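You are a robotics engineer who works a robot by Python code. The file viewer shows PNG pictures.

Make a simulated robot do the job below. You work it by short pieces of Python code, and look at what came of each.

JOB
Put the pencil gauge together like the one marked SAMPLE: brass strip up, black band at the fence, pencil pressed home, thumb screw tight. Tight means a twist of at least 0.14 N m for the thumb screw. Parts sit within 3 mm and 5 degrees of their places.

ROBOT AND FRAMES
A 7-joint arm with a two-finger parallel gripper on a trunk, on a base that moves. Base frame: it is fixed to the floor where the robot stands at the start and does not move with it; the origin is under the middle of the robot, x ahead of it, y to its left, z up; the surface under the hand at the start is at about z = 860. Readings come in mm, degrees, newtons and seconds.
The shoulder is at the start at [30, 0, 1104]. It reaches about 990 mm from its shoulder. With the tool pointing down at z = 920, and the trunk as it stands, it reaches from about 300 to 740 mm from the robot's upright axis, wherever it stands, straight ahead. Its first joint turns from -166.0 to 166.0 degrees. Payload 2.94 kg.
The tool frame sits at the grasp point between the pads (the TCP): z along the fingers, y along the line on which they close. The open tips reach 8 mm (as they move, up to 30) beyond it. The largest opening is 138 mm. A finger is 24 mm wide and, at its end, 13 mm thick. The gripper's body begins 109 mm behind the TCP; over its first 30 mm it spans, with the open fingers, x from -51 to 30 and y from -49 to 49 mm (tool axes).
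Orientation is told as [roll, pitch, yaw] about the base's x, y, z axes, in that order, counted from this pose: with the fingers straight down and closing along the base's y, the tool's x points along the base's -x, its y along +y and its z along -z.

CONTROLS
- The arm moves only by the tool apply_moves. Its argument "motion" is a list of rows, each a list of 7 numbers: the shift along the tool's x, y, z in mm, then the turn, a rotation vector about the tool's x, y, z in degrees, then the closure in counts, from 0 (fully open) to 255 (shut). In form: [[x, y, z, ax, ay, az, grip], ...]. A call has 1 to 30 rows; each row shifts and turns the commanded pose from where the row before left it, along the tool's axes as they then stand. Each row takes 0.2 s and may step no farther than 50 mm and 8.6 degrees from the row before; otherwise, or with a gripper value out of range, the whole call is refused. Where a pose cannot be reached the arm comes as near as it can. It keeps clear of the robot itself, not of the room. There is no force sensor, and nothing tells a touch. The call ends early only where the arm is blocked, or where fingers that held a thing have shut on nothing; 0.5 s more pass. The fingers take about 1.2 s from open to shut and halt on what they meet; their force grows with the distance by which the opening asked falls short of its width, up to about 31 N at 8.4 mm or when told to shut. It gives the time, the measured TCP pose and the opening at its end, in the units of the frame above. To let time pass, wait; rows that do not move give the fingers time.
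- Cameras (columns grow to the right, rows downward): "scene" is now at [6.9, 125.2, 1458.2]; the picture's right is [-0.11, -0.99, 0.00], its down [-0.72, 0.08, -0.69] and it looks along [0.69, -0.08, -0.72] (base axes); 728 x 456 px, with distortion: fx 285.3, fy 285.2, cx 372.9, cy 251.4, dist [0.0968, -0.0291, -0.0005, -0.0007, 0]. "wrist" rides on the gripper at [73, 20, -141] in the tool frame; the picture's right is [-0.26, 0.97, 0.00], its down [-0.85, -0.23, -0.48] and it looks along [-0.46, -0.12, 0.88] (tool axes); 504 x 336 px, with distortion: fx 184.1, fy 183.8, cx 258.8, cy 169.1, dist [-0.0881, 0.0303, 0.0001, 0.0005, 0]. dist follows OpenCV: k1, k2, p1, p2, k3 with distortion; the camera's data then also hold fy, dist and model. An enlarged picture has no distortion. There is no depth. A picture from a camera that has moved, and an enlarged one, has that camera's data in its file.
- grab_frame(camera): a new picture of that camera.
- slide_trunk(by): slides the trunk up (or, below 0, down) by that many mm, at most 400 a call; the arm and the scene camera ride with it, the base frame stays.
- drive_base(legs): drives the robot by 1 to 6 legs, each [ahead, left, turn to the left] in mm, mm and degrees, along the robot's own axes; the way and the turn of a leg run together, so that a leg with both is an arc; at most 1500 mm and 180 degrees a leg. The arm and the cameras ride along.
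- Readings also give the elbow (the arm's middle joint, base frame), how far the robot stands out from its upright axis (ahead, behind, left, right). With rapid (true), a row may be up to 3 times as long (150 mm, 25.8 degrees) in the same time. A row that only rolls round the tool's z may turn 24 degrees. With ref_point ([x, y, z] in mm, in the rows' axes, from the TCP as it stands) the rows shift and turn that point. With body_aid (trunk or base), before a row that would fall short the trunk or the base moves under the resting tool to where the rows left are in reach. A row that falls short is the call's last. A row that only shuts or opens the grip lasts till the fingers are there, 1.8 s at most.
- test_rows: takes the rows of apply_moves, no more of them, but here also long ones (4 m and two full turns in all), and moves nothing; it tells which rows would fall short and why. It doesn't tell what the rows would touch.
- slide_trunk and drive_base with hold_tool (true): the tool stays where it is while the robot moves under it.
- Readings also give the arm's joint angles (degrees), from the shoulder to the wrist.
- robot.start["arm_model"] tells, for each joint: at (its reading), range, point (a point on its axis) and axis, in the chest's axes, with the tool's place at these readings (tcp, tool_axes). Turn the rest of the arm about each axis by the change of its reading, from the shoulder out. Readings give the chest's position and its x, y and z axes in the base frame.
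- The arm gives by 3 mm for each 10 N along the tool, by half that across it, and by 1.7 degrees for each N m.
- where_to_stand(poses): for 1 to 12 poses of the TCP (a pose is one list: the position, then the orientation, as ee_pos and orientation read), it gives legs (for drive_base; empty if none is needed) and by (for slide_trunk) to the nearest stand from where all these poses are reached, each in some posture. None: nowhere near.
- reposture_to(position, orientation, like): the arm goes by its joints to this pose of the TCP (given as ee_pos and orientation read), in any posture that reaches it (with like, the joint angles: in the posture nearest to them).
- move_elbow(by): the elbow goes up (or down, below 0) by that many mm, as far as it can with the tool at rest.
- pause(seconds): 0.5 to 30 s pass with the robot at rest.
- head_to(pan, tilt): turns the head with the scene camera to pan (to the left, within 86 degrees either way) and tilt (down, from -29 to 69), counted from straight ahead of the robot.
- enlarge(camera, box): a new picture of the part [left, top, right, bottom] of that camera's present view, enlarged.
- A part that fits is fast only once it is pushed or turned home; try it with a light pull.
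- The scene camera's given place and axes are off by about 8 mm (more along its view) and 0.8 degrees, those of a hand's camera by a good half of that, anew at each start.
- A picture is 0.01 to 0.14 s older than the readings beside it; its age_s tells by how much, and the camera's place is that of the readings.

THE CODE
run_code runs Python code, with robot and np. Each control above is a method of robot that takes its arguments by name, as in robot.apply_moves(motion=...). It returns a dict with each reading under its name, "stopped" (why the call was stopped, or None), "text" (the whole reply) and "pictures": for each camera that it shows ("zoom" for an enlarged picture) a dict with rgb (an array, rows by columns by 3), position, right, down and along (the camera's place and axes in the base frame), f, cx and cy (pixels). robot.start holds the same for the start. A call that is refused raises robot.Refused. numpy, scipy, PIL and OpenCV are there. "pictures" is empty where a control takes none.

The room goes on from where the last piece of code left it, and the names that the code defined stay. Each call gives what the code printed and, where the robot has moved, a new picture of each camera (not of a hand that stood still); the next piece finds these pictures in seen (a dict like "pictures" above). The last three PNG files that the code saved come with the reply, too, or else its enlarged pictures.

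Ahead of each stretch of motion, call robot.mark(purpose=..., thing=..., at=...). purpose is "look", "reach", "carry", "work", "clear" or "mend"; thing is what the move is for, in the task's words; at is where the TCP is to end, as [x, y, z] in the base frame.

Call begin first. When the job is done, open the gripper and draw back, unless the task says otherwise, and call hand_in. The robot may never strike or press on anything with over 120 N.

Request:
begin()

```text
The code runs in /workdir/runs/start0.
clock: 0.0
ee_pos: [428.1, 63.8, 1157.3]
orientation: [-0.1, 0.0, -0.1]
finger_gap: 137.8
joint angles: [-21.2, 3.0, -12.7, 98.0, 0.6, 79.1, 8.4]
elbow: [78.0, 10.4, 1460.5]
trunk travel left (down, up): [-324.0, 130.0]
robot x, y, heading: [2.8, -0.6, -0.0]
stands out: [479.0, 283.0, 283.0, 283.0]
chest position: [0.3, -0.0, 1104.0]
chest axes: [[1.0, 0.0, 0.0], [0.0, 1.0, 0.0], [0.0, 0.0, 1.0]]
head pan, tilt: [-6.4, 46.3]
at 0 s; pictures: scene, wrist
```

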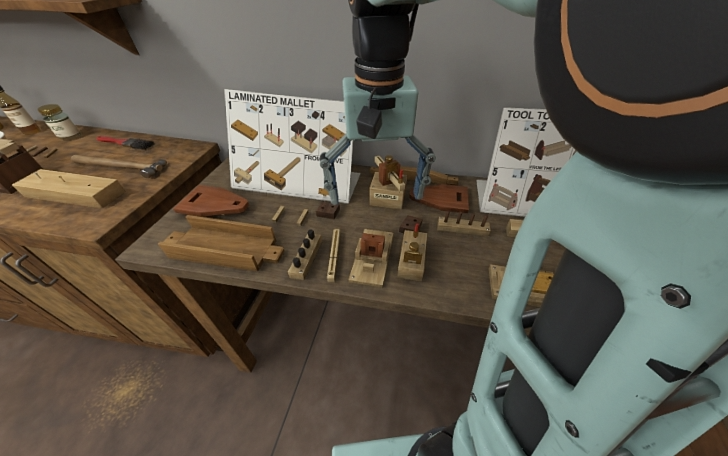

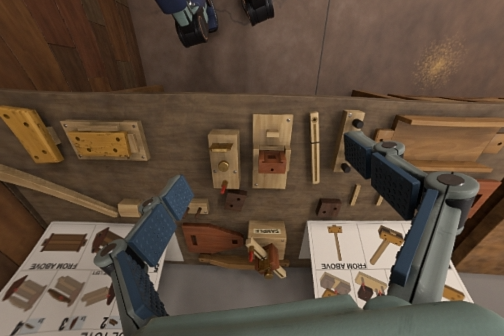

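```python
from PIL import Image
print(robot.start.keys())
print(robot.start['arm_model'])
def sv(p,name): Image.fromarray(np.asarray(p['rgb']).astype(np.uint8)).save(name)
r=robot.enlarge(camera='scene',box=[320,205,440,295]); z1=r['pictures']['zoom']; print(r['text']); print({k:v for k,v in z1.items() if k!='rgb'}, z1['rgb'].shape); sv(z1,'a.png')
r=robot.enlarge(camera='scene',box=[350,145,430,215]); z2=r['pictures']['zoom']; sv(z2,'b.png')
r=robot.enlarge(camera='wrist',box=[195,105,335,215]); z3=r['pictures']['zoom']; sv(z3,'c.png')
```

```text
dict_keys(['stopped', 'text', 'clock', 'ee_pos', 'orientation', 'finger_gap', 'joint angles', 'elbow', 'trunk travel left (down, up)', 'robot x, y, heading', 'stands out', 'chest position', 'chest axes', 'head pan, tilt', 'pictures', 'arm_model'])
{'at': [-21.2, 3.0, -12.65, 97.98, 0.63, 79.05, 8.42], 'range': [[-164.0, 164.0], [-84.0, 118.0], [-147.0, 147.0], [2.0, 147.0], [-164.0, 164.0], [-115.0, 115.0], [-172.0, 172.0]], 'point': [[30.0, 0.0, -140.0], [30.0, 0.0, 0.0], [35.3, 2.0, 107.9], [81.4, 11.9, 357.8], [196.5, 29.4, 370.1], [427.7, 63.6, 325.1], [427.7, 63.6, 255.1]], 'axis': [[0.0, 0.0, -1.0], [-0.3616, 0.9323, 0.0], [0.0489, 0.019, 0.9986], [-0.1488, 0.9888, -0.0115], [0.9713, 0.144, -0.1892], [-0.1468, 0.9892, -0.0006], [0.0008, -0.0005, -1.0]], 'slides': [False, False, False, False, False, False, False], 'tcp': [427.9, 63.5, 53.1], 'tool_axes': [[-1.0, -0.0004, -0.0008], [-0.0004, 1.0, -0.0005], [0.0008, -0.0005, -1.0]]}
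5.05 times; it has an f, cx and cy of its own
{'position': array([   6.9,  125.2, 1458.2]), 'right': array([-0.112 , -0.9937,  0.    ]), 'down': array([-0.7188,  0.081 , -0.6905]), 'along': array([ 0.6862, -0.0774, -0.7233]), 'f': 1439.9, 'cx': 328.3, 'cy': 233.6, 'age_s': 0.122} (453, 728, 3)
at 0 s; pictures: a.png, b.png, c.png
```

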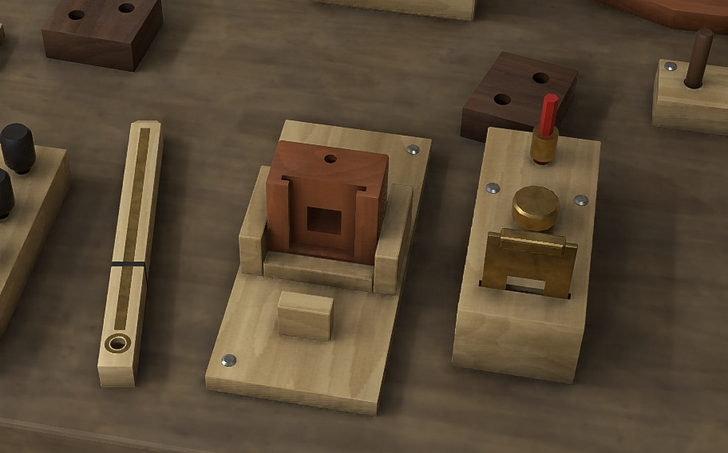

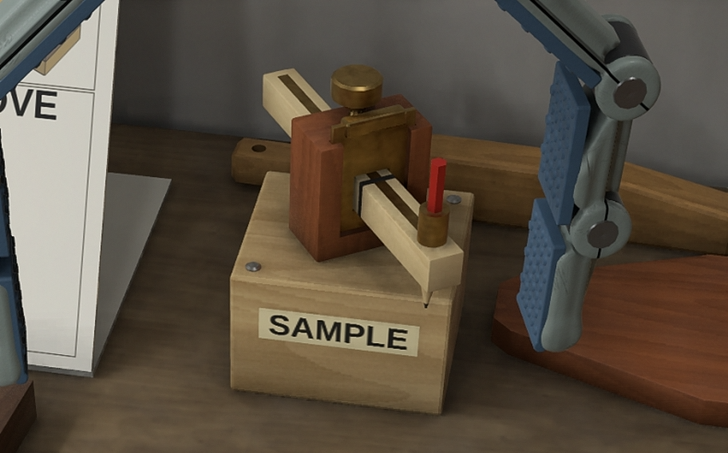

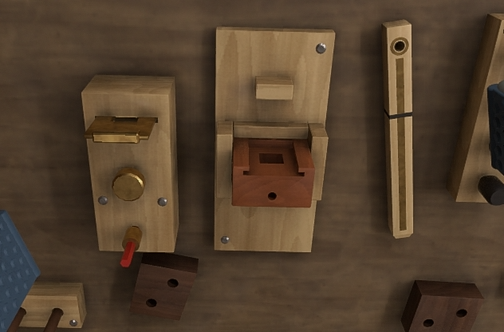

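```python
Z={}
def zoom(cam,box,name):
    r=robot.enlarge(camera=cam,box=box); p=r['pictures']['zoom']; Z[name]=p; sv(p,name+'.png'); print(name,r['text'],p['rgb'].shape,p['f'],p['cx'],p['cy']); return p
Z['s0']=z1;Z['s1']=z2;Z['w0']=z3
zoom('scene',[347,225,397,290],'s2')
zoom('scene',[390,215,435,285],'s3')
zoom('scene',[368,150,412,196],'s4')
```

```text
s2 6.98 times; it has an f, cx and cy of its own (453, 728, 3) 1991.2 370.0 184.1
s3 6.49 times; it has an f, cx and cy of its own (453, 728, 3) 1852.2 107.7 235.6
s4 10.05 times; it has an f, cx and cy of its own (453, 728, 3) 2866.3 192.9 1007.2
at 0 s; pictures: s2.png, s3.png, s4.png
```

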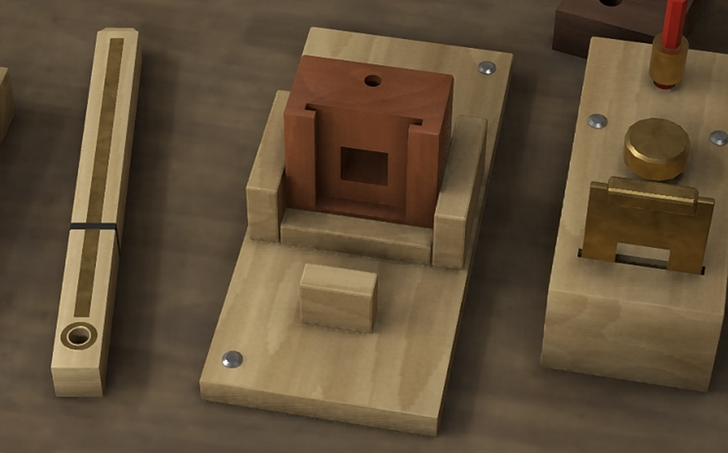

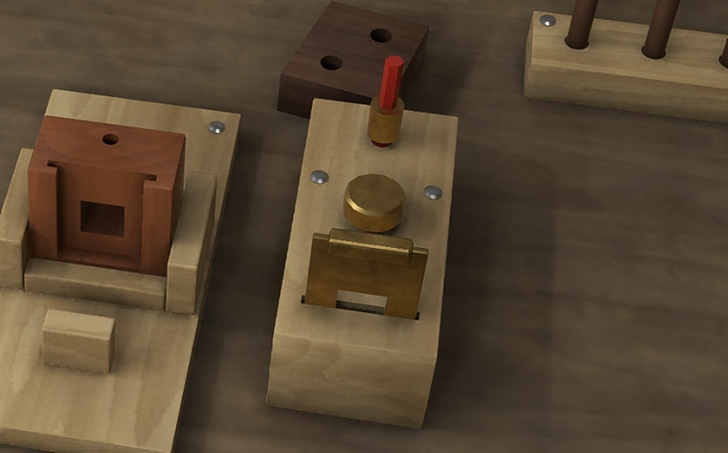

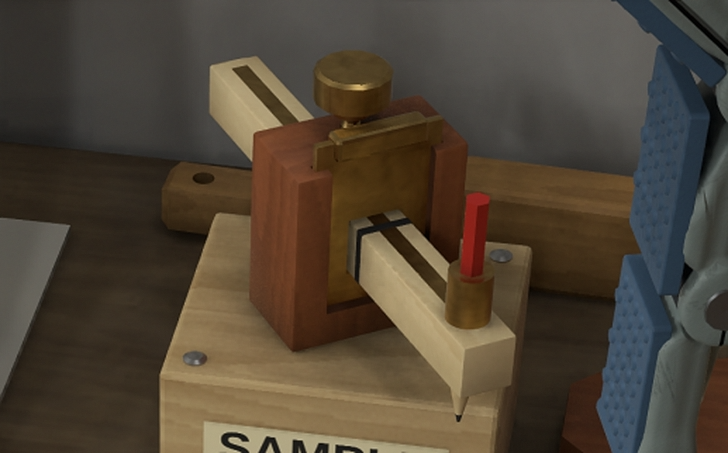

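```python
zoom('wrist',[235,215,305,285],'w1')
zoom('wrist',[245,120,300,190],'w2')
zoom('wrist',[200,130,250,205],'w3')
```

```text
w1 4.47 times; it has an f, cx and cy of its own (332, 504, 3) 823.4 199.9 -206.8
w2 4.69 times; it has an f, cx and cy of its own (332, 504, 3) 863.1 187.0 232.9
w3 4.36 times; it has an f, cx and cy of its own (332, 504, 3) 802.7 401.0 172.8
at 0 s; pictures: w1.png, w2.png, w3.png
```

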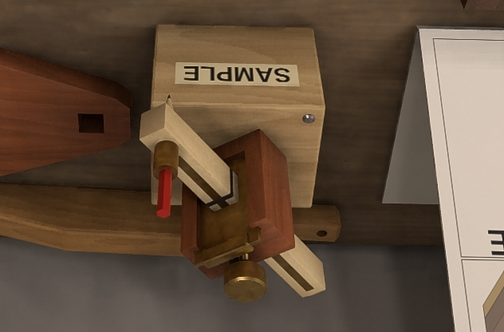

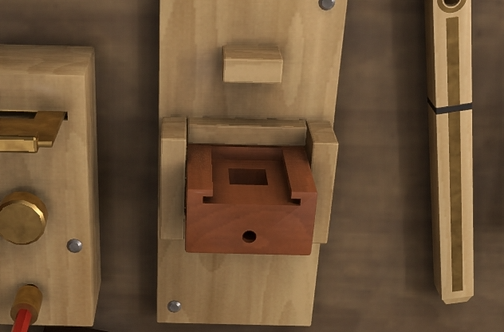

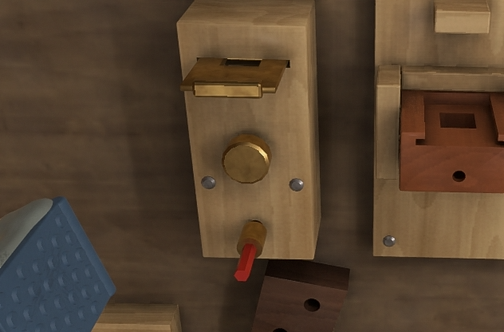

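```python
import cv2
np.set_printoptions(precision=1,suppress=True,linewidth=150)
def ray(p,u,v):
    if 'dist' in p and p['dist'] is not None:
        K=np.array([[p['f'],0,p['cx']],[0,p.get('fy',p['f']),p['cy']],[0,0,1]])
        x,y=cv2.undistortPoints(np.array([[[u,v]]],float),K,np.array(p['dist'],float))[0,0]
    else: x,y=(u-p['cx'])/p['f'],(v-p['cy'])/p['f']
    d=np.array(p['along'])+x*np.array(p['right'])+y*np.array(p['down'])
    return np.array(p['position'],float),d/np.linalg.norm(d)
def tri(obs):
    A=np.zeros((3,3));b=np.zeros(3);R=[]
    for n,u,v in obs:
        o,d=ray(Z[n],u,v);M=np.eye(3)-np.outer(d,d);A+=M;b+=M@o;R.append((o,M))
    X=np.linalg.solve(A,b);return X,np.array([np.linalg.norm(M@(X-o)) for o,M in R])
def onz(n,u,v,z):
    o,d=ray(Z[n],u,v);return o+d*(z-o[2])/d[2]
P={'fhole':[('s2',373,80),('w2',249,236)],
'js1':[('s2',232,359),('w0',320,48)],
'js2':[('s2',486,68),('w2',174,306)],
'hs1':[('s3',319,177),('w3',297,184)],
'hs2':[('s3',432,192),('w3',208,183)],
'bhole':[('s2',79,335),('w0',399,45)],
'pentop':[('s3',394,61),('w3',241,276)],
'screwtop':[('s3',375,194),('w3',245,161)],
'ftFL':[('s2',303,56),('w2',311,254)],
'ftFR':[('s2',454,75),('w2',185,253)],
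'ftNL':[('s2',285,108),('w2',317,193)],
'ftNR':[('s2',440,135),('w2',186,191)],
'ss1':[('s4',194,358),('w1',308,118)],
'spentop':[('s4',478,199),('w1',163,213)],
'sscrewtop':[('s4',353,69),('w1',245,287)],
}
for k,o in P.items(): print(k,*tri(o))
print(Z['w0']['position'],robot.start['pictures']['wrist'].keys())
```

```text
fhole [547.9  61.1 944.3] [2. 2.]
js1 [465.9 121.6 886.9] [2.6 2.6]
js2 [613.8   5.5 884. ] [1.9 1.9]
hs1 [544.  -26.  917.7] [2.2 2.2]
hs2 [530.  -71.2 918.7] [2.9 2.9]
bhole [477.  177.  894.4] [2.1 2.1]
pentop [565.9 -58.2 960.2] [2.7 2.7]
screwtop [515.9 -42.2 934.2] [2.5 2.5]
ftFL [566.3  86.5 942. ] [1.3 1.3]
ftFR [549.9  29.8 942. ] [2.2 2.2]
ftNL [532.6  95.6 947.7] [1.8 1.8]
ftNR [518.7  39.1 941.9] [2.5 2.5]
ss1 [780.3  36.9 941.6] [0.7 0.7]
spentop [ 738.   -41.5 1018.9] [1.3 1.3]
sscrewtop [ 805.   -14.  1024.7] [0.3 0.3]
[ 354.    81.9 1297.3] dict_keys(['position', 'right', 'down', 'along', 'f', 'cx', 'cy', 'fy', 'dist', 'model', 'age_s', 'rgb'])
at 0 s; pictures: none, as the robot has not moved
```

```python
import time,pickle
from scipy.spatial.transform import Rotation as Rot
CAM={c:{k:robot.start['pictures'][c][k] for k in ('f','fy','cx','cy','dist')} for c in ('scene','wrist')}
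SZ={'scene':(728,456),'wrist':(504,336)}
last={k:v for k,v in robot.start.items() if k!='pictures'}
def mosaic(cam,box,name,S=6.0):
    W,H=SZ[cam]; tw,th=W/S,H/S
    l,t,r,b=box
    nx=max(1,int(np.ceil((r-l-tw)/(tw*0.85)))+1); ny=max(1,int(np.ceil((b-t-th)/(th*0.85)))+1)
    tiles=[]
    for y in (np.linspace(t,b-th,ny) if ny>1 else [(t+b-th)/2]):
        for x in (np.linspace(l,r-tw,nx) if nx>1 else [(l+r-tw)/2]):
            bx=[int(round(x)),int(round(y)),int(round(x+tw)),int(round(y+th))]
            bx=[max(0,bx[0]),max(0,bx[1]),min(W,bx[2]),min(H,bx[3])]
            tiles.append(robot.enlarge(camera=cam,box=bx)['pictures']['zoom'])
    F=CAM[cam]['f']*S
    x0=min((0-p['cx'])/p['f'] for p in tiles);x1=max((p['rgb'].shape[1]-1-p['cx'])/p['f'] for p in tiles)
    y0=min((0-p['cy'])/p['f'] for p in tiles);y1=max((p['rgb'].shape[0]-1-p['cy'])/p['f'] for p in tiles)
    cx,cy=-x0*F,-y0*F; w,h=int((x1-x0)*F),int((y1-y0)*F)
    acc=np.zeros((h,w,3),np.float32);wt=np.zeros((h,w),np.float32)
    for p in tiles:
        s=F/p['f'];M=np.array([[s,0,cx-s*p['cx']],[0,s,cy-s*p['cy']]])
        hh,ww=p['rgb'].shape[:2]
        m=np.outer(np.minimum(np.arange(hh),np.arange(hh)[::-1])+0.01,np.minimum(np.arange(ww),np.arange(ww)[::-1])+0.01).astype(np.float32)
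        mw=cv2.warpAffine(m,M,(w,h))
        acc+=cv2.warpAffine(np.asarray(p['rgb']).astype(np.float32),M,(w,h),flags=cv2.INTER_CUBIC,borderMode=cv2.BORDER_REPLICATE)*mw[...,None];wt+=mw
    img=np.clip(acc/np.maximum(wt,1e-6)[...,None],0,255).astype(np.uint8)
    q={k:np.array(tiles[0][k]) for k in ('position','right','down','along')}
    assert all(np.allclose(p['along'],q['along'],atol=2e-3) for p in tiles)
    q.update(f=F,cx=cx,cy=cy,rgb=img,cam=cam,ee=np.array(last['ee_pos']),ori=np.array(last['orientation']),gap=last['finger_gap'])
    Z[name]=q; print(name,len(tiles),img.shape); return q
def crop(name,box,k,out,grid=True,gain=1.0,pts=None,lines=None):
    l,t,r,b=[int(x) for x in box]; im=Z[name]['rgb']
    M=np.array([[k,0,-k*l],[0,k,-k*t]],float)
    c=cv2.warpAffine(np.asarray(im).astype(np.uint8),M,(int((r-l)*k),int((b-t)*k)),flags=cv2.INTER_CUBIC)
    if gain!=1: c=np.clip(255*(c/255.)**(1/gain),0,255).astype(np.uint8)
    c=np.ascontiguousarray(c)
    if grid:
        st=10 if k>=4 else (20 if k>=2 else 50)
        for x in range((l//st+1)*st,r,st):
            cv2.line(c,(int((x-l)*k),0),(int((x-l)*k),6),(0,255,255),1); cv2.putText(c,str(x),(int((x-l)*k)-12,18),0,0.35,(0,255,255),1)
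        for y in range((t//st+1)*st,b,st):
            cv2.line(c,(0,int((y-t)*k)),(6,int((y-t)*k)),(0,255,255),1); cv2.putText(c,str(y),(8,int((y-t)*k)+4),0,0.35,(0,255,255),1)
    if pts is not None:
        for u,v in pts: cv2.circle(c,(int(round((u-l)*k*16)),int(round((v-t)*k*16))),32,(0,255,0),-1,cv2.LINE_AA,4)
    if lines is not None:
        for a,b_ in lines: cv2.line(c,(int(round((a[0]-l)*k*16)),int(round((a[1]-t)*k*16))),(int(round((b_[0]-l)*k*16)),int(round((b_[1]-t)*k*16))),(0,255,0),1,cv2.LINE_AA,4)
    Image.fromarray(c).save(out); return c
t=time.time()
sv(mosaic('scene',[285,145,480,295],'S0'),'a.png')
sv(mosaic('wrist',[90,95,470,300],'W0'),'b.png')
print(time.time()-t)
```

```text
S0 6 (890, 1167, 3)
W0 30 (1317, 2442, 3)
26.8508243560791
at 0 s; pictures: a.png
```

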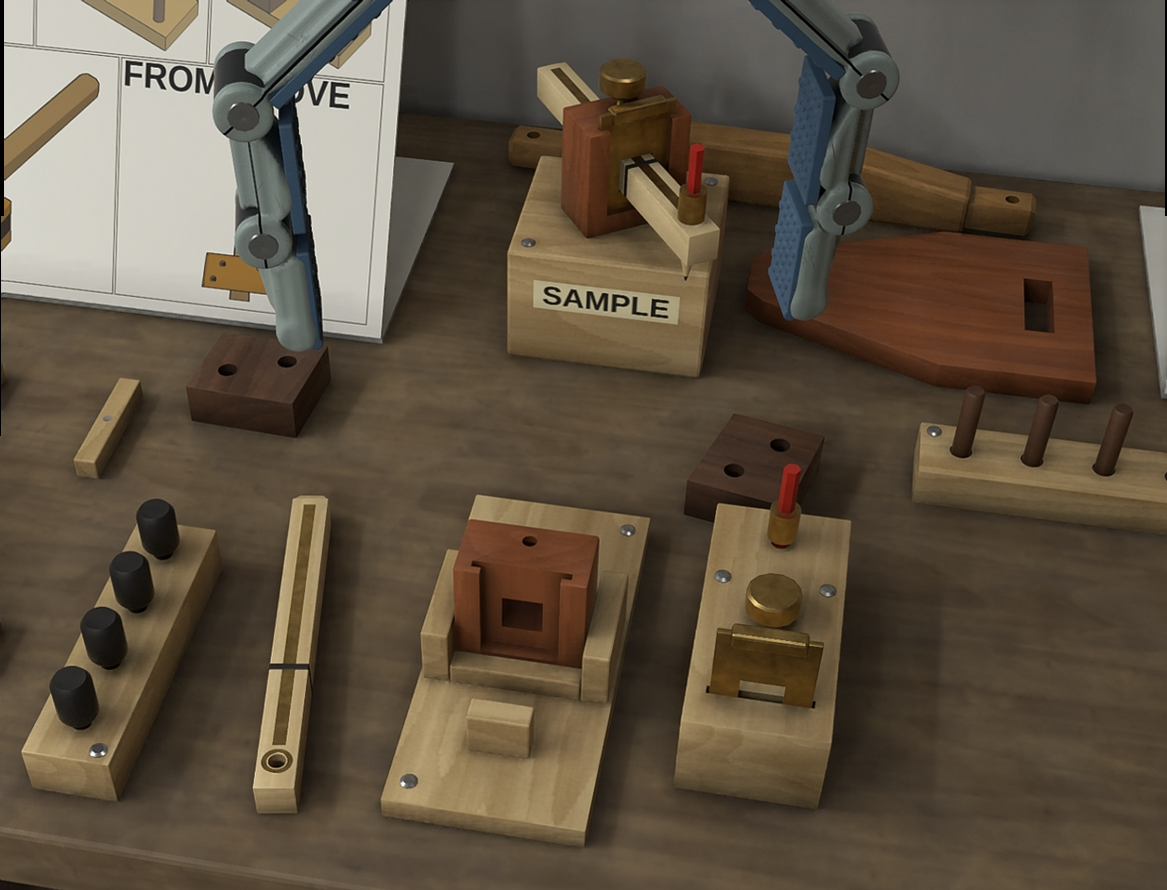

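```python
crop('S0',[690,450,860,730],4,'a.png',gain=1.3)
crop('S0',[410,490,660,790],4,'b.png',gain=1.3)
crop('W0',[350,80,1550,1200],1,'c.png',gain=1.3)
```

```text
at 0 s; pictures: a.png, b.png, c.png
```

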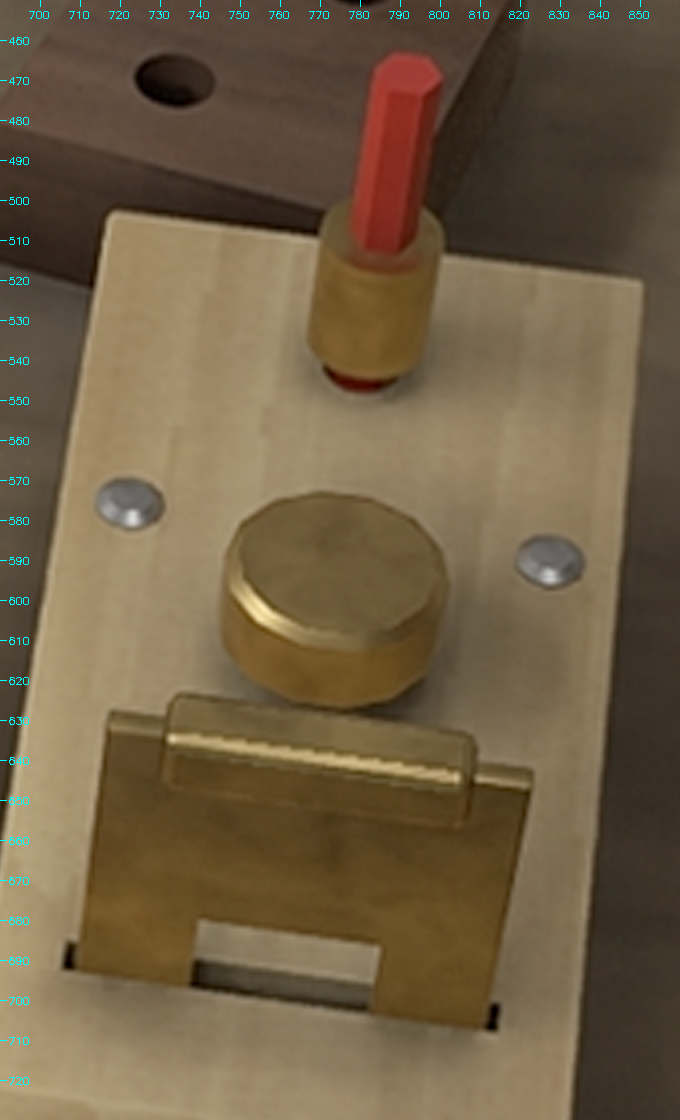

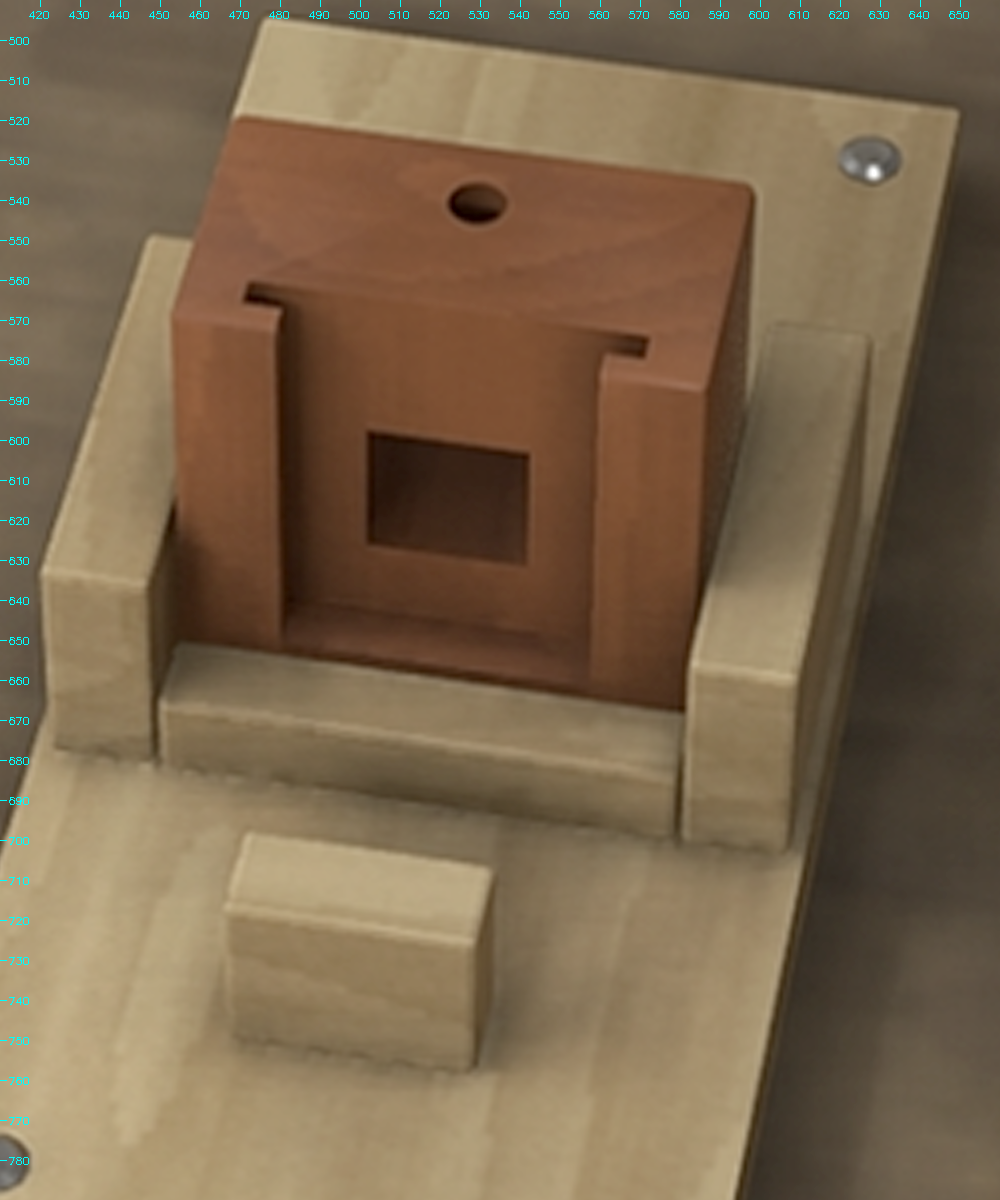

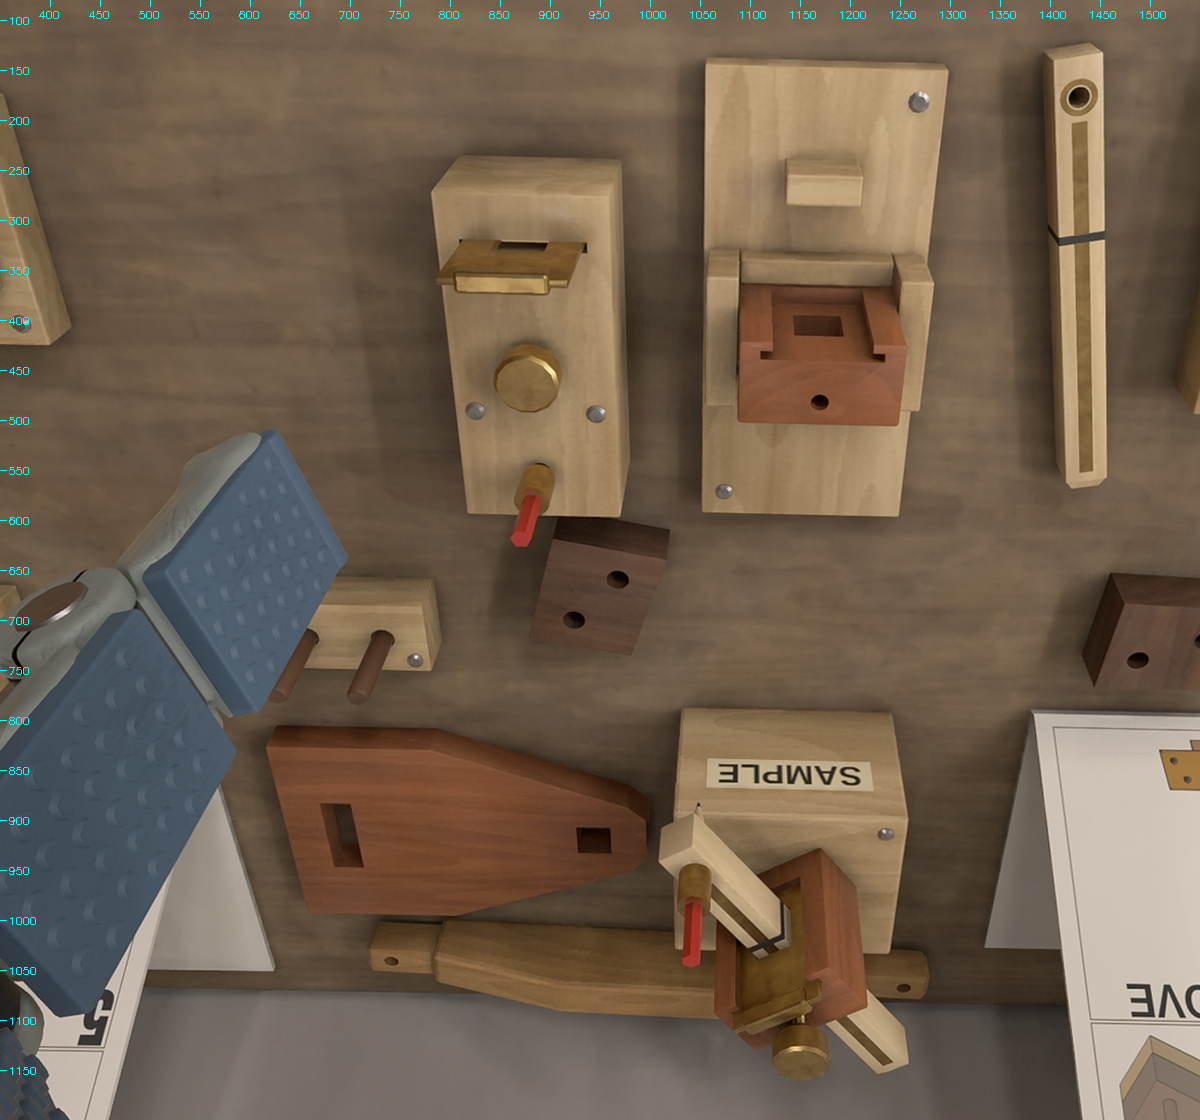

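```python
print(tri([('S0',770,634),('W0',852,364)]))
print(tri([('S0',717.5,629),('W0',919,364)]),tri([('S0',823,643),('W0',788,361)]))
for n,a,b in [('S0',(470,519),(598,536.5)),('W0',(1247,504),(1089,501))]:
    A,B=onz(n,*a,943),onz(n,*b,943); print(A,B,np.degrees(np.arctan2(*(A-B)[1::-1]))-90,np.linalg.norm(A-B))
R0=np.diag([-1.,1,-1])
def RR(o): return Rot.from_euler('xyz',o,degrees=True).as_matrix()@R0
def ORI(R): return Rot.from_matrix(R@R0).as_euler('xyz',degrees=True)
cmd={'p':np.array(last['ee_pos'],float),'o':np.array([0.,0,0]),'g':0}
def mkrows(poses):
    p,R=cmd['p'].copy(),RR(cmd['o']);rows=[]
    for q,o,g in poses:
        R2=RR(o);rows.append([*(R.T@(np.array(q)-p)),*np.degrees(Rot.from_matrix(R.T@R2).as_rotvec()),g]);p,R=np.array(q,float),R2
    return [[float(x) for x in r[:6]]+[int(round(r[6]))] for r in rows]
def show(r):
    global last
    last={k:v for k,v in r.items() if k!='pictures'}
    print('t',r['clock'],'ee',r['ee_pos'],'ori',r['orientation'],'gap',r['finger_gap'],'stop',r['stopped'],'| cmd',cmd['p'],cmd['o'],cmd['g'],'\n  J',r['joint angles'],'chest',r['chest position'],r['robot x, y, heading'])
def run(poses,**kw):
    for i in range(0,len(poses),30):
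        ch=poses[i:i+30]; r=robot.apply_moves(motion=mkrows(ch),**kw)
        cmd.update(p=np.array(ch[-1][0],float),o=np.array(ch[-1][1],float),g=ch[-1][2]); show(r)
        if r['stopped']: print(r['text']); break
    return r
def path(p,o=None,g=None,via=None,v=30,w=7,start=None,n=None):
    p0,o0,g0=start if start is not None else (cmd['p'],cmd['o'],cmd['g'])
    p0=np.array(p0,float);o0=np.array(o0,float);p=np.array(p,float);o=o0 if o is None else np.array(o,float);g=g0 if g is None else g
    C=[p0]+[np.array(x,float) for x in (via or [])]+[p]
    from scipy.special import comb
    tt=np.linspace(0,1,400);m=len(C)-1
    B=sum(comb(m,i)*(tt**i*(1-tt)**(m-i))[:,None]*C[i] for i in range(m+1))
    L=np.r_[0,np.cumsum(np.linalg.norm(np.diff(B,axis=0),axis=1))]+tt*1e-6
    if n is None: n=max(1,int(np.ceil(1.3*max(L[-1]/v,np.linalg.norm(o-o0)/w))))
    out=[]
    for k in range(1,n+1):
        t=k/n;s=0.4*t+0.6*(3*t*t-2*t**3)
        out.append((np.array([np.interp(s*L[-1],L,B[:,j]) for j in range(3)]),o0+(o-o0)*s,g0+(g-g0)*s))
    return out
ps=path([480,-32,1030],[0,0,75],200)
print(len(ps)); print(robot.test_rows(motion=mkrows(ps))['text'])
```

```text
(array([468.8, -28.1, 958.6]), array([2.8, 2.8]))
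(array([475.5,  -7.8, 956.5]), array([2.4, 2.4])) (array([462.5, -48.4, 957.8]), array([2.8, 2.8]))
[566.3  87.6 943. ] [548.7  32.8 943. ] -17.77345339411957 57.583845519986895
[564.9  84.6 943. ] [548.5  28.5 943. ] -16.344924615966534 58.393094901618056
14
every row is in reach
at 0 s; pictures: scene, wrist
```

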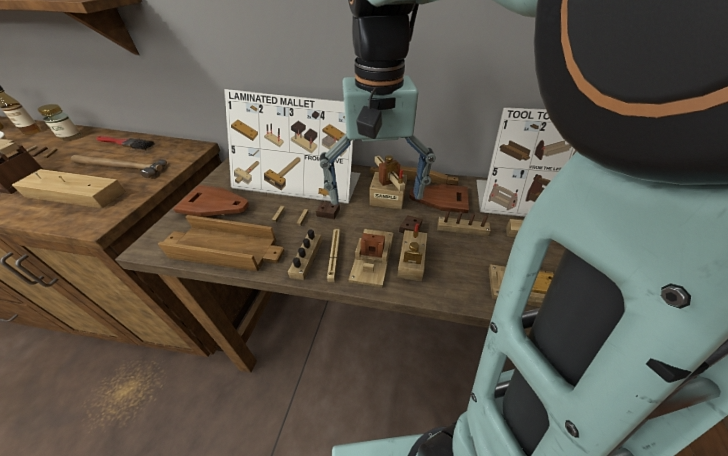

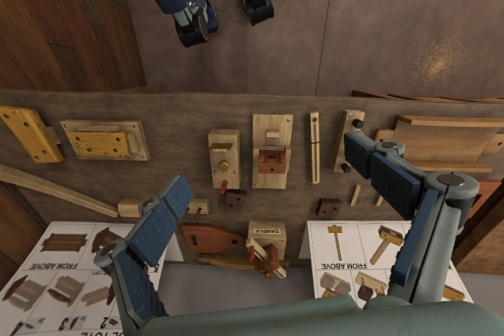

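```python
robot.mark(purpose='reach',thing='brass face plate',at=[469,-28.5,1012])
r=run(path([469,-28.5,1012],[0,0,73],205,via=[[469,-28.5,1090]]))
```

```text
t 3.2 ee [469.3, -28.2, 1010.0] ori [0.1, -0.2, 73.2] gap 26.1 stop None | cmd [ 469.   -28.5 1012. ] [ 0.  0. 73.] 205.0 
  J [-5.7, 15.3, -11.1, 107.5, 3.7, 57.6, -80.2] chest [0.3, -0.0, 1104.0] [2.8, -0.6, -0.0]
at 3 s; pictures: scene, wrist
```

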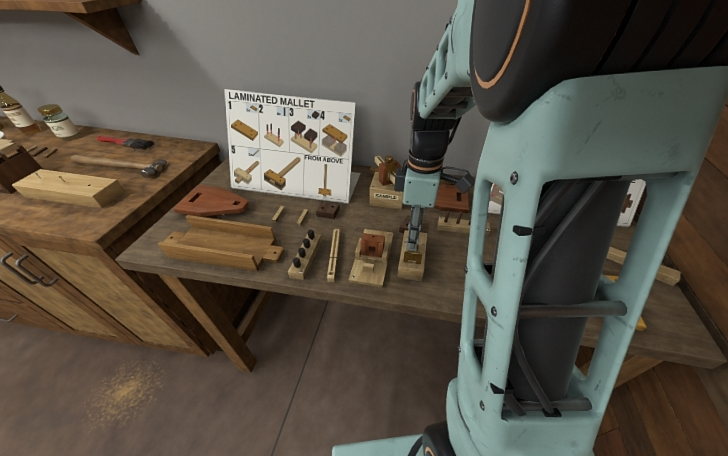

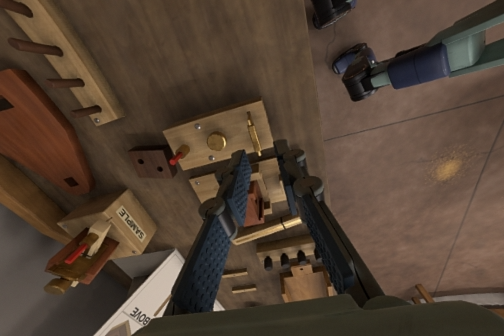

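```python
mosaic('wrist',[30,80,340,300],'W1')
mosaic('scene',[345,160,460,290],'S1')
im=Z['W1']['rgb']
crop('W1',[0,0,im.shape[1],im.shape[0]],0.6,'a.png',gain=1.3)
crop('S1',[0,0,Z['S1']['rgb'].shape[1],Z['S1']['rgb'].shape[0]],1.5,'b.png',gain=1.3)
```

```text
W1 25 (1412, 1993, 3)
S1 2 (772, 729, 3)
at 3 s; pictures: a.png, b.png
```

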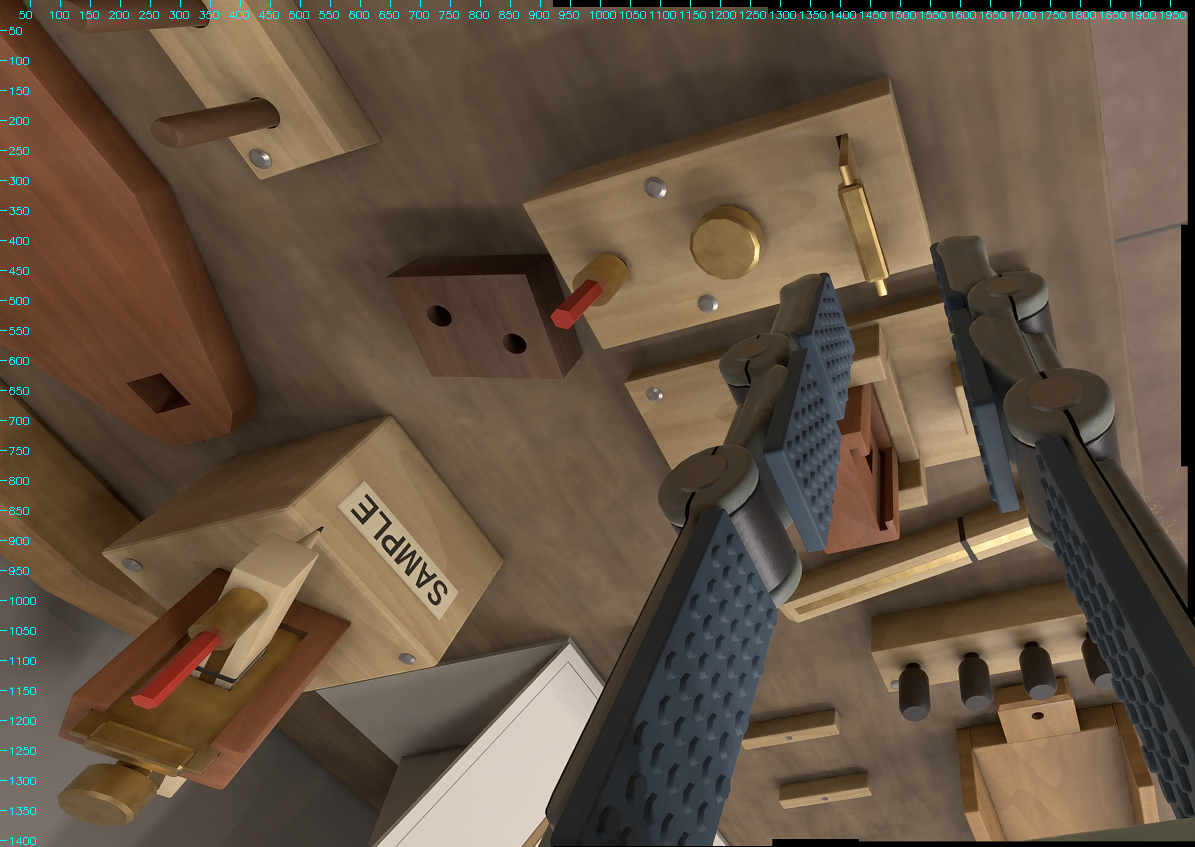

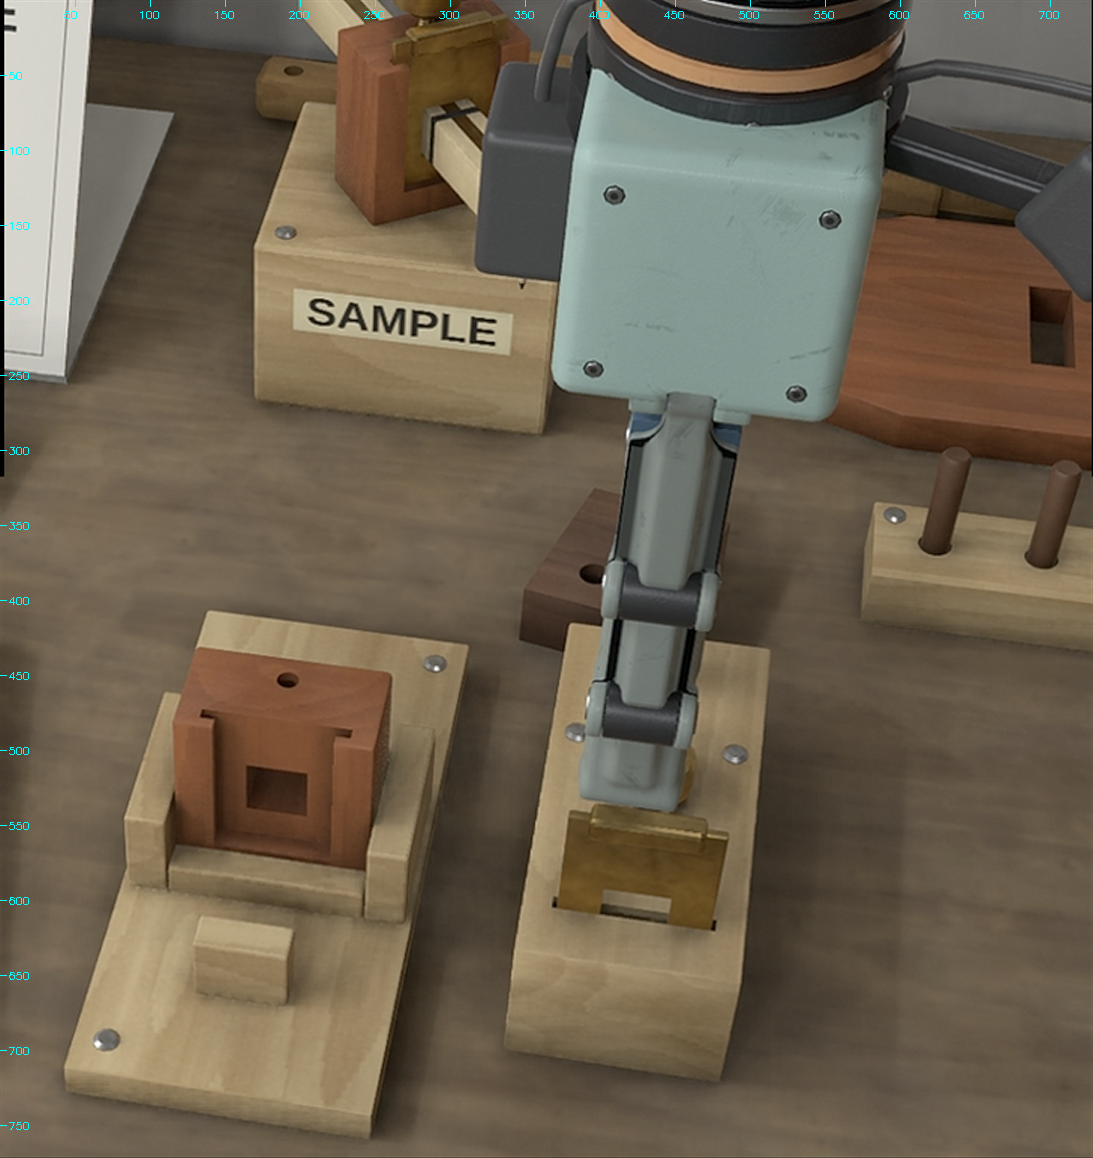

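```python
from scipy import ndimage as ndi
OBS={}
def blob(name,u,v,kind,rad):
    im=Z[name]['rgb'].astype(np.float32);k=4;l,t=int(u-rad),int(v-rad);n=2*rad*k
    c=cv2.warpAffine(im,np.array([[k,0,-k*l],[0,k,-k*t]],float),(n,n),flags=cv2.INTER_CUBIC)
    c=cv2.GaussianBlur(c,(0,0),2.5)
    s=(c[...,2]+2)/(c[...,0]+2) if kind=='s' else -c.sum(2)
    yy,xx=np.mgrid[:n,:n];rr=np.hypot(xx-(u-l)*k,yy-(v-t)*k)
    a=np.median(s[rr<rad*k*0.3]);b=np.median(s[(rr>rad*k*0.8)&(rr<rad*k)])
    m=s>(0.5*a+0.5*b if kind=='s' else 0.35*a+0.65*b)
    lab,_=ndi.label(m);ids=lab[rr<rad*k*0.3];i=np.bincount(ids[ids>0]).argmax()
    cs,_=cv2.findContours((lab==i).astype(np.uint8),cv2.RETR_EXTERNAL,cv2.CHAIN_APPROX_NONE)
    e=cv2.fitEllipse(max(cs,key=len));return l+e[0][0]/k,t+e[0][1]/k
def sheet(items,out,rad=20,k=5,cols=6,gain=1.4):
    n=2*rad*k;rows=(len(items)+cols-1)//cols;S=np.zeros((rows*n,cols*n,3),np.uint8)
    for i,(lab,name,u,v) in enumerate(items):
        c=cv2.warpAffine(Z[name]['rgb'],np.array([[k,0,n/2-k*u],[0,k,n/2-k*v]],float),(n,n),flags=cv2.INTER_CUBIC)
        c=np.ascontiguousarray(np.clip(255*(c/255.)**(1/gain),0,255).astype(np.uint8));h=n//2
        for d in (-1,1):
            cv2.line(c,(h+4*d,h),(h+12*d,h),(0,255,0),1);cv2.line(c,(h,h+4*d),(h,h+12*d),(0,255,0),1)
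        c[h,h]=(0,255,0);cv2.putText(c,f'{lab} {name}',(3,12),0,0.42,(0,255,255),1);c[-1]=0;c[:,-1]=0
        S[i//cols*n:(i//cols+1)*n,i%cols*n:(i%cols+1)*n]=c
    Image.fromarray(S).save(out)
B={'S0':dict(js1=(408,781),js2=(627.5,530),hs1=(722.5,575.5),hs2=(827.5,590),ss1=(528,243),ps=(934,431),d1=(733.5,470),d2=(779,445),fhole=(529.5,540.5),e2=(287,362)),
'W0':dict(js1=(1268.5,182),js2=(1074,571),hs1=(946,493),hs2=(825,490),ss1=(1236,913),ps=(765,740),d1=(968,659),d2=(924,700),fhole=(1170,482),e2=(1488,740)),
'W1':dict(hs2=(1093,312),hs1=(1179,505),js2=(1091,656),ps=(434,264),d1=(857,572),d2=(733,526),ss1=(679,1098))}
for n,d in B.items():
    for k,(u,v) in d.items():
        OBS[k,n]=blob(n,u,v,'s' if k[1]=='s' else 'd',28 if n=='W1' else 16)
sheet([(k,n,*uv) for (k,n),uv in OBS.items()],'a.png')
crop('W1',[1280,100,1700,560],2.5,'b.png',gain=1.3)
crop('W0',[760,220,1000,420],5,'c.png',gain=1.3)
```

```text
at 3 s; pictures: a.png, b.png, c.png
```

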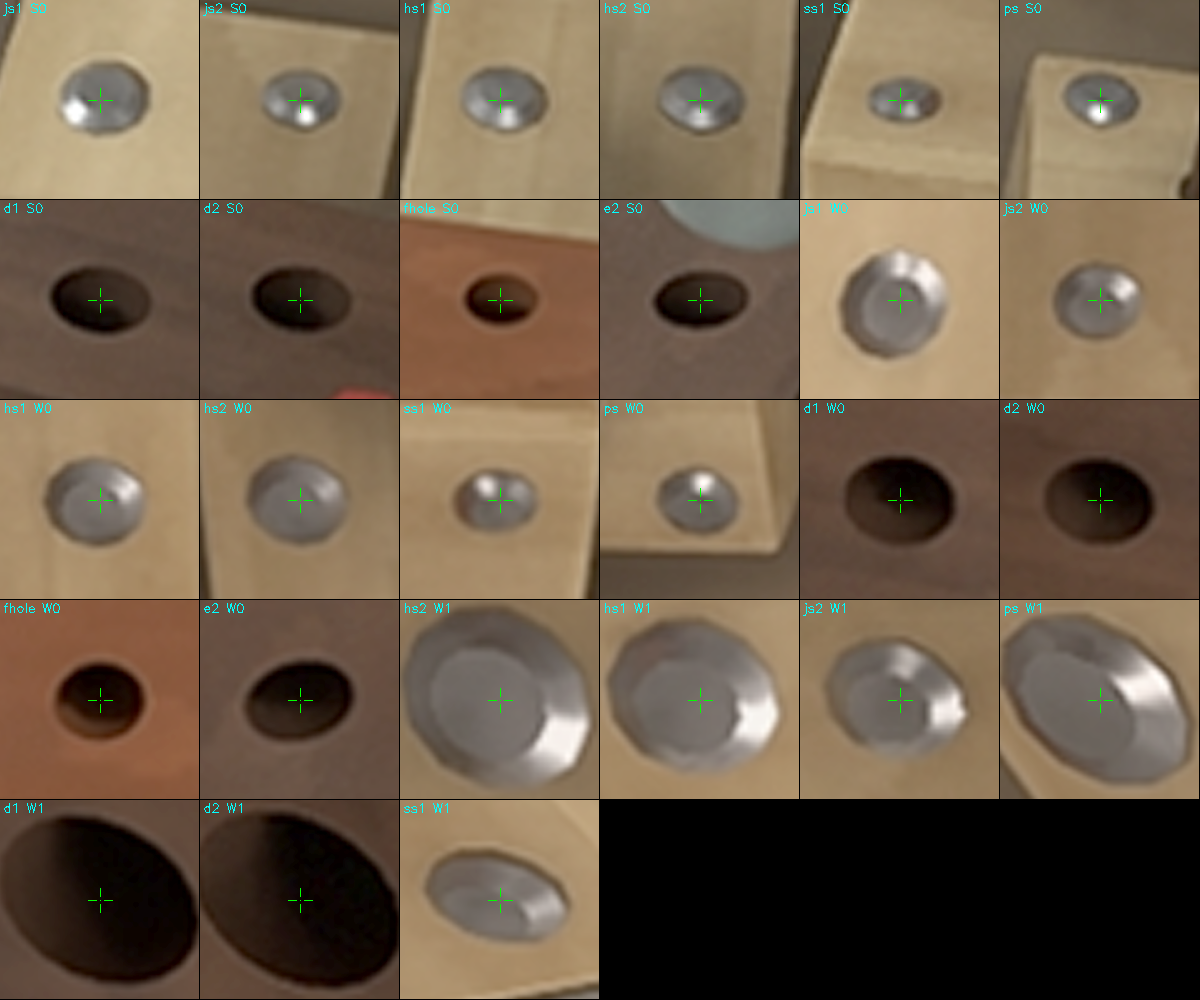

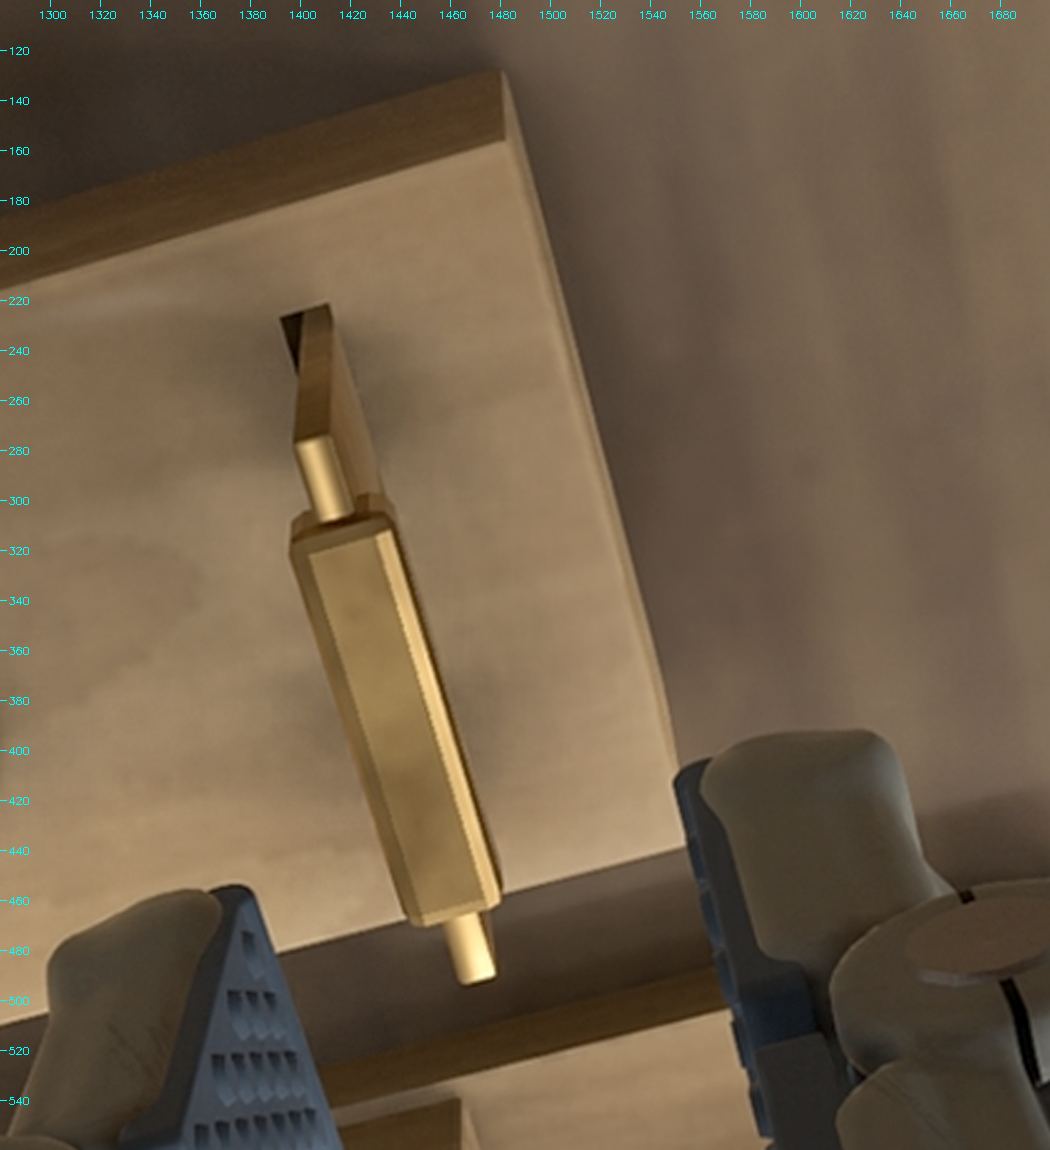

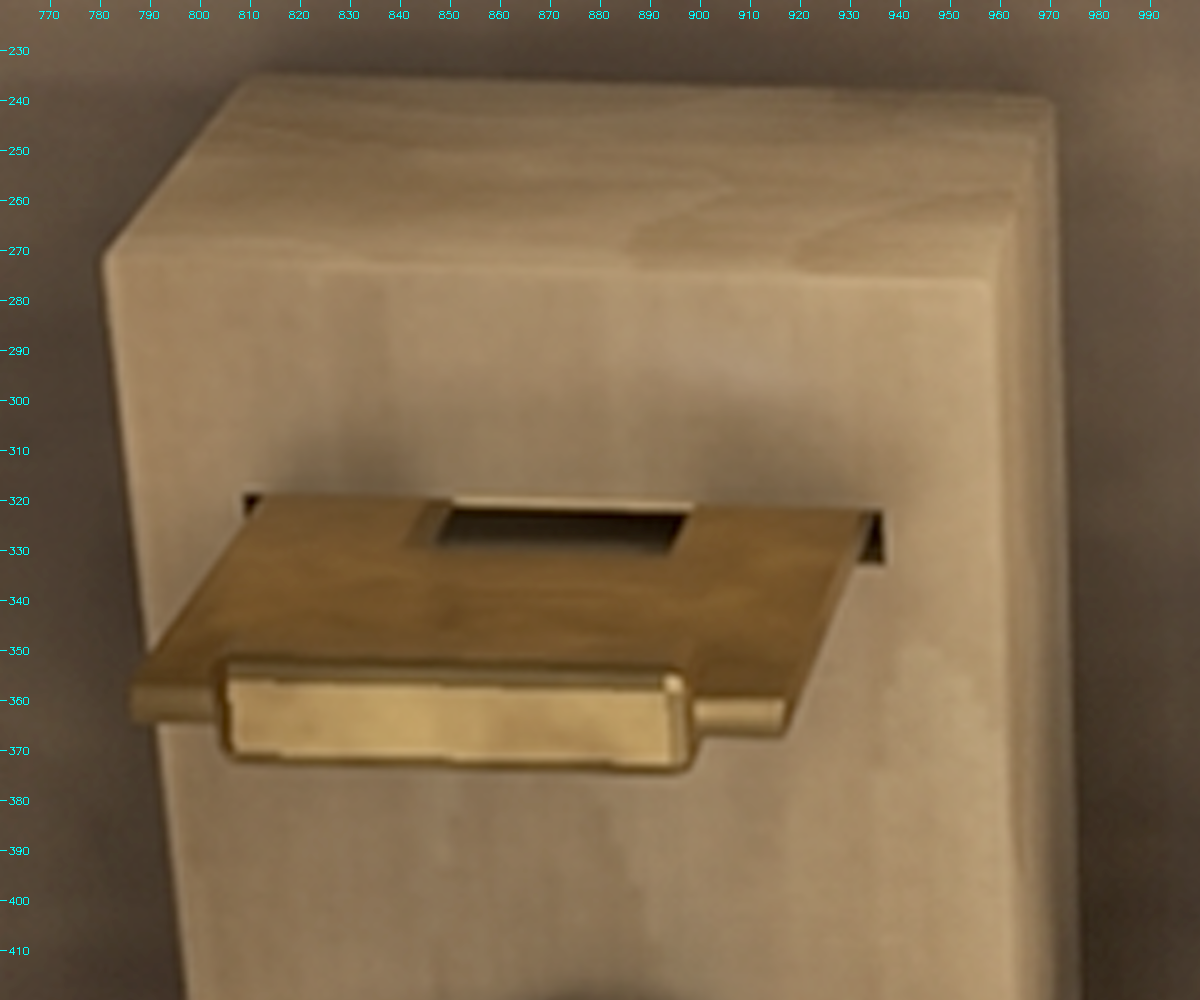

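```python
for k,d in {('js1','S0'):(1,-.4),('js2','S0'):(.4,0),('hs1','S0'):(1,-.2),('hs2','S0'):(.4,-.2),('ss1','S0'):(1,0),('ps','S0'):(.4,-.2),('js1','W0'):(-1.4,.8),('js2','W0'):(-.4,.2),('hs1','W0'):(-1,.2),('hs2','W0'):(-.4,0),('ss1','W0'):(-1,.2),('ps','W0'):(-.4,.2),('hs2','W1'):(-.6,-.6),('hs1','W1'):(-1.4,-.6),('js2','W1'):(-.8,-.4),('ps','W1'):(-.6,-.2),('ss1','W1'):(-.4,-.8)}.items():
    OBS[k]=(OBS[k][0]+d[0],OBS[k][1]+d[1])
N={('slotNR','W0'):(809,318.5),('slotNL','W0'):(936.4,322.2),('slotFL','W0'):(937,332.7),('slotNR','W1'):(1411.5,221),('slotFR','W1'):(1391.8,226.5),
('slotNR','S0'):(814,707.3),('slotFR','S0'):(814.8,701),('slotNL','S0'):(705.6,692),('slotFL','S0'):(706.8,685.2),
('ptR','W0'):(786.6,361),('ptL','W0'):(917.2,364),('ptR','W1'):(1405.2,275.6),('ptL','W1'):(1470.8,492.4),('ptR','S0'):(823,643.5),('ptL','S0'):(717.3,629.2),
('bar','W0'):(850.3,364.4),('bar','W1'):(1436.5,392.8),('bar','S0'):(770.4,633),
('hFR','S0'):(851,520.2),('hFL','S0'):(717.3,502.3),('hFR','W0'):(818,593),('hFL','W0'):(971,596),('hFR','W1'):(872,340),('hFL','W1'):(1007,582),
('jFR','S0'):(650,517.3),('jFR','W0'):(1052.5,592),('jFR','W1'):(1041,638),
('sq1','S0'):(1024,279),('sq1','W0'):(927,933),('sq1','W1'):(211,637),
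('tip','S0'):(685.5,280),('tip','W0'):(1048.5,882),('tip','W1'):(539,877),
('l1','S0'):(533,281),('l1','W0'):(1223,871),('l1','W1'):(738,1035),
('l2','S0'):(680,297),('l2','W0'):(1056,867),('l2','W1'):(562,848),
('l3','S0'):(678,324),('l3','W0'):(1057,838),('l3','W1'):(605,801),
('l4','S0'):(533,306),('l4','W0'):(1220,842),('l4','W1'):(764,988),
}
sheet([(k,n,*uv) for (k,n),uv in N.items()],'a.png',cols=7,k=4)
crop('W0',[1550,200,2400,900],1.4,'b.png',gain=1.4)
crop('W0',[150,450,800,1000],1.8,'c.png',gain=1.4)
```

```text
at 3 s; pictures: a.png, b.png, c.png
```

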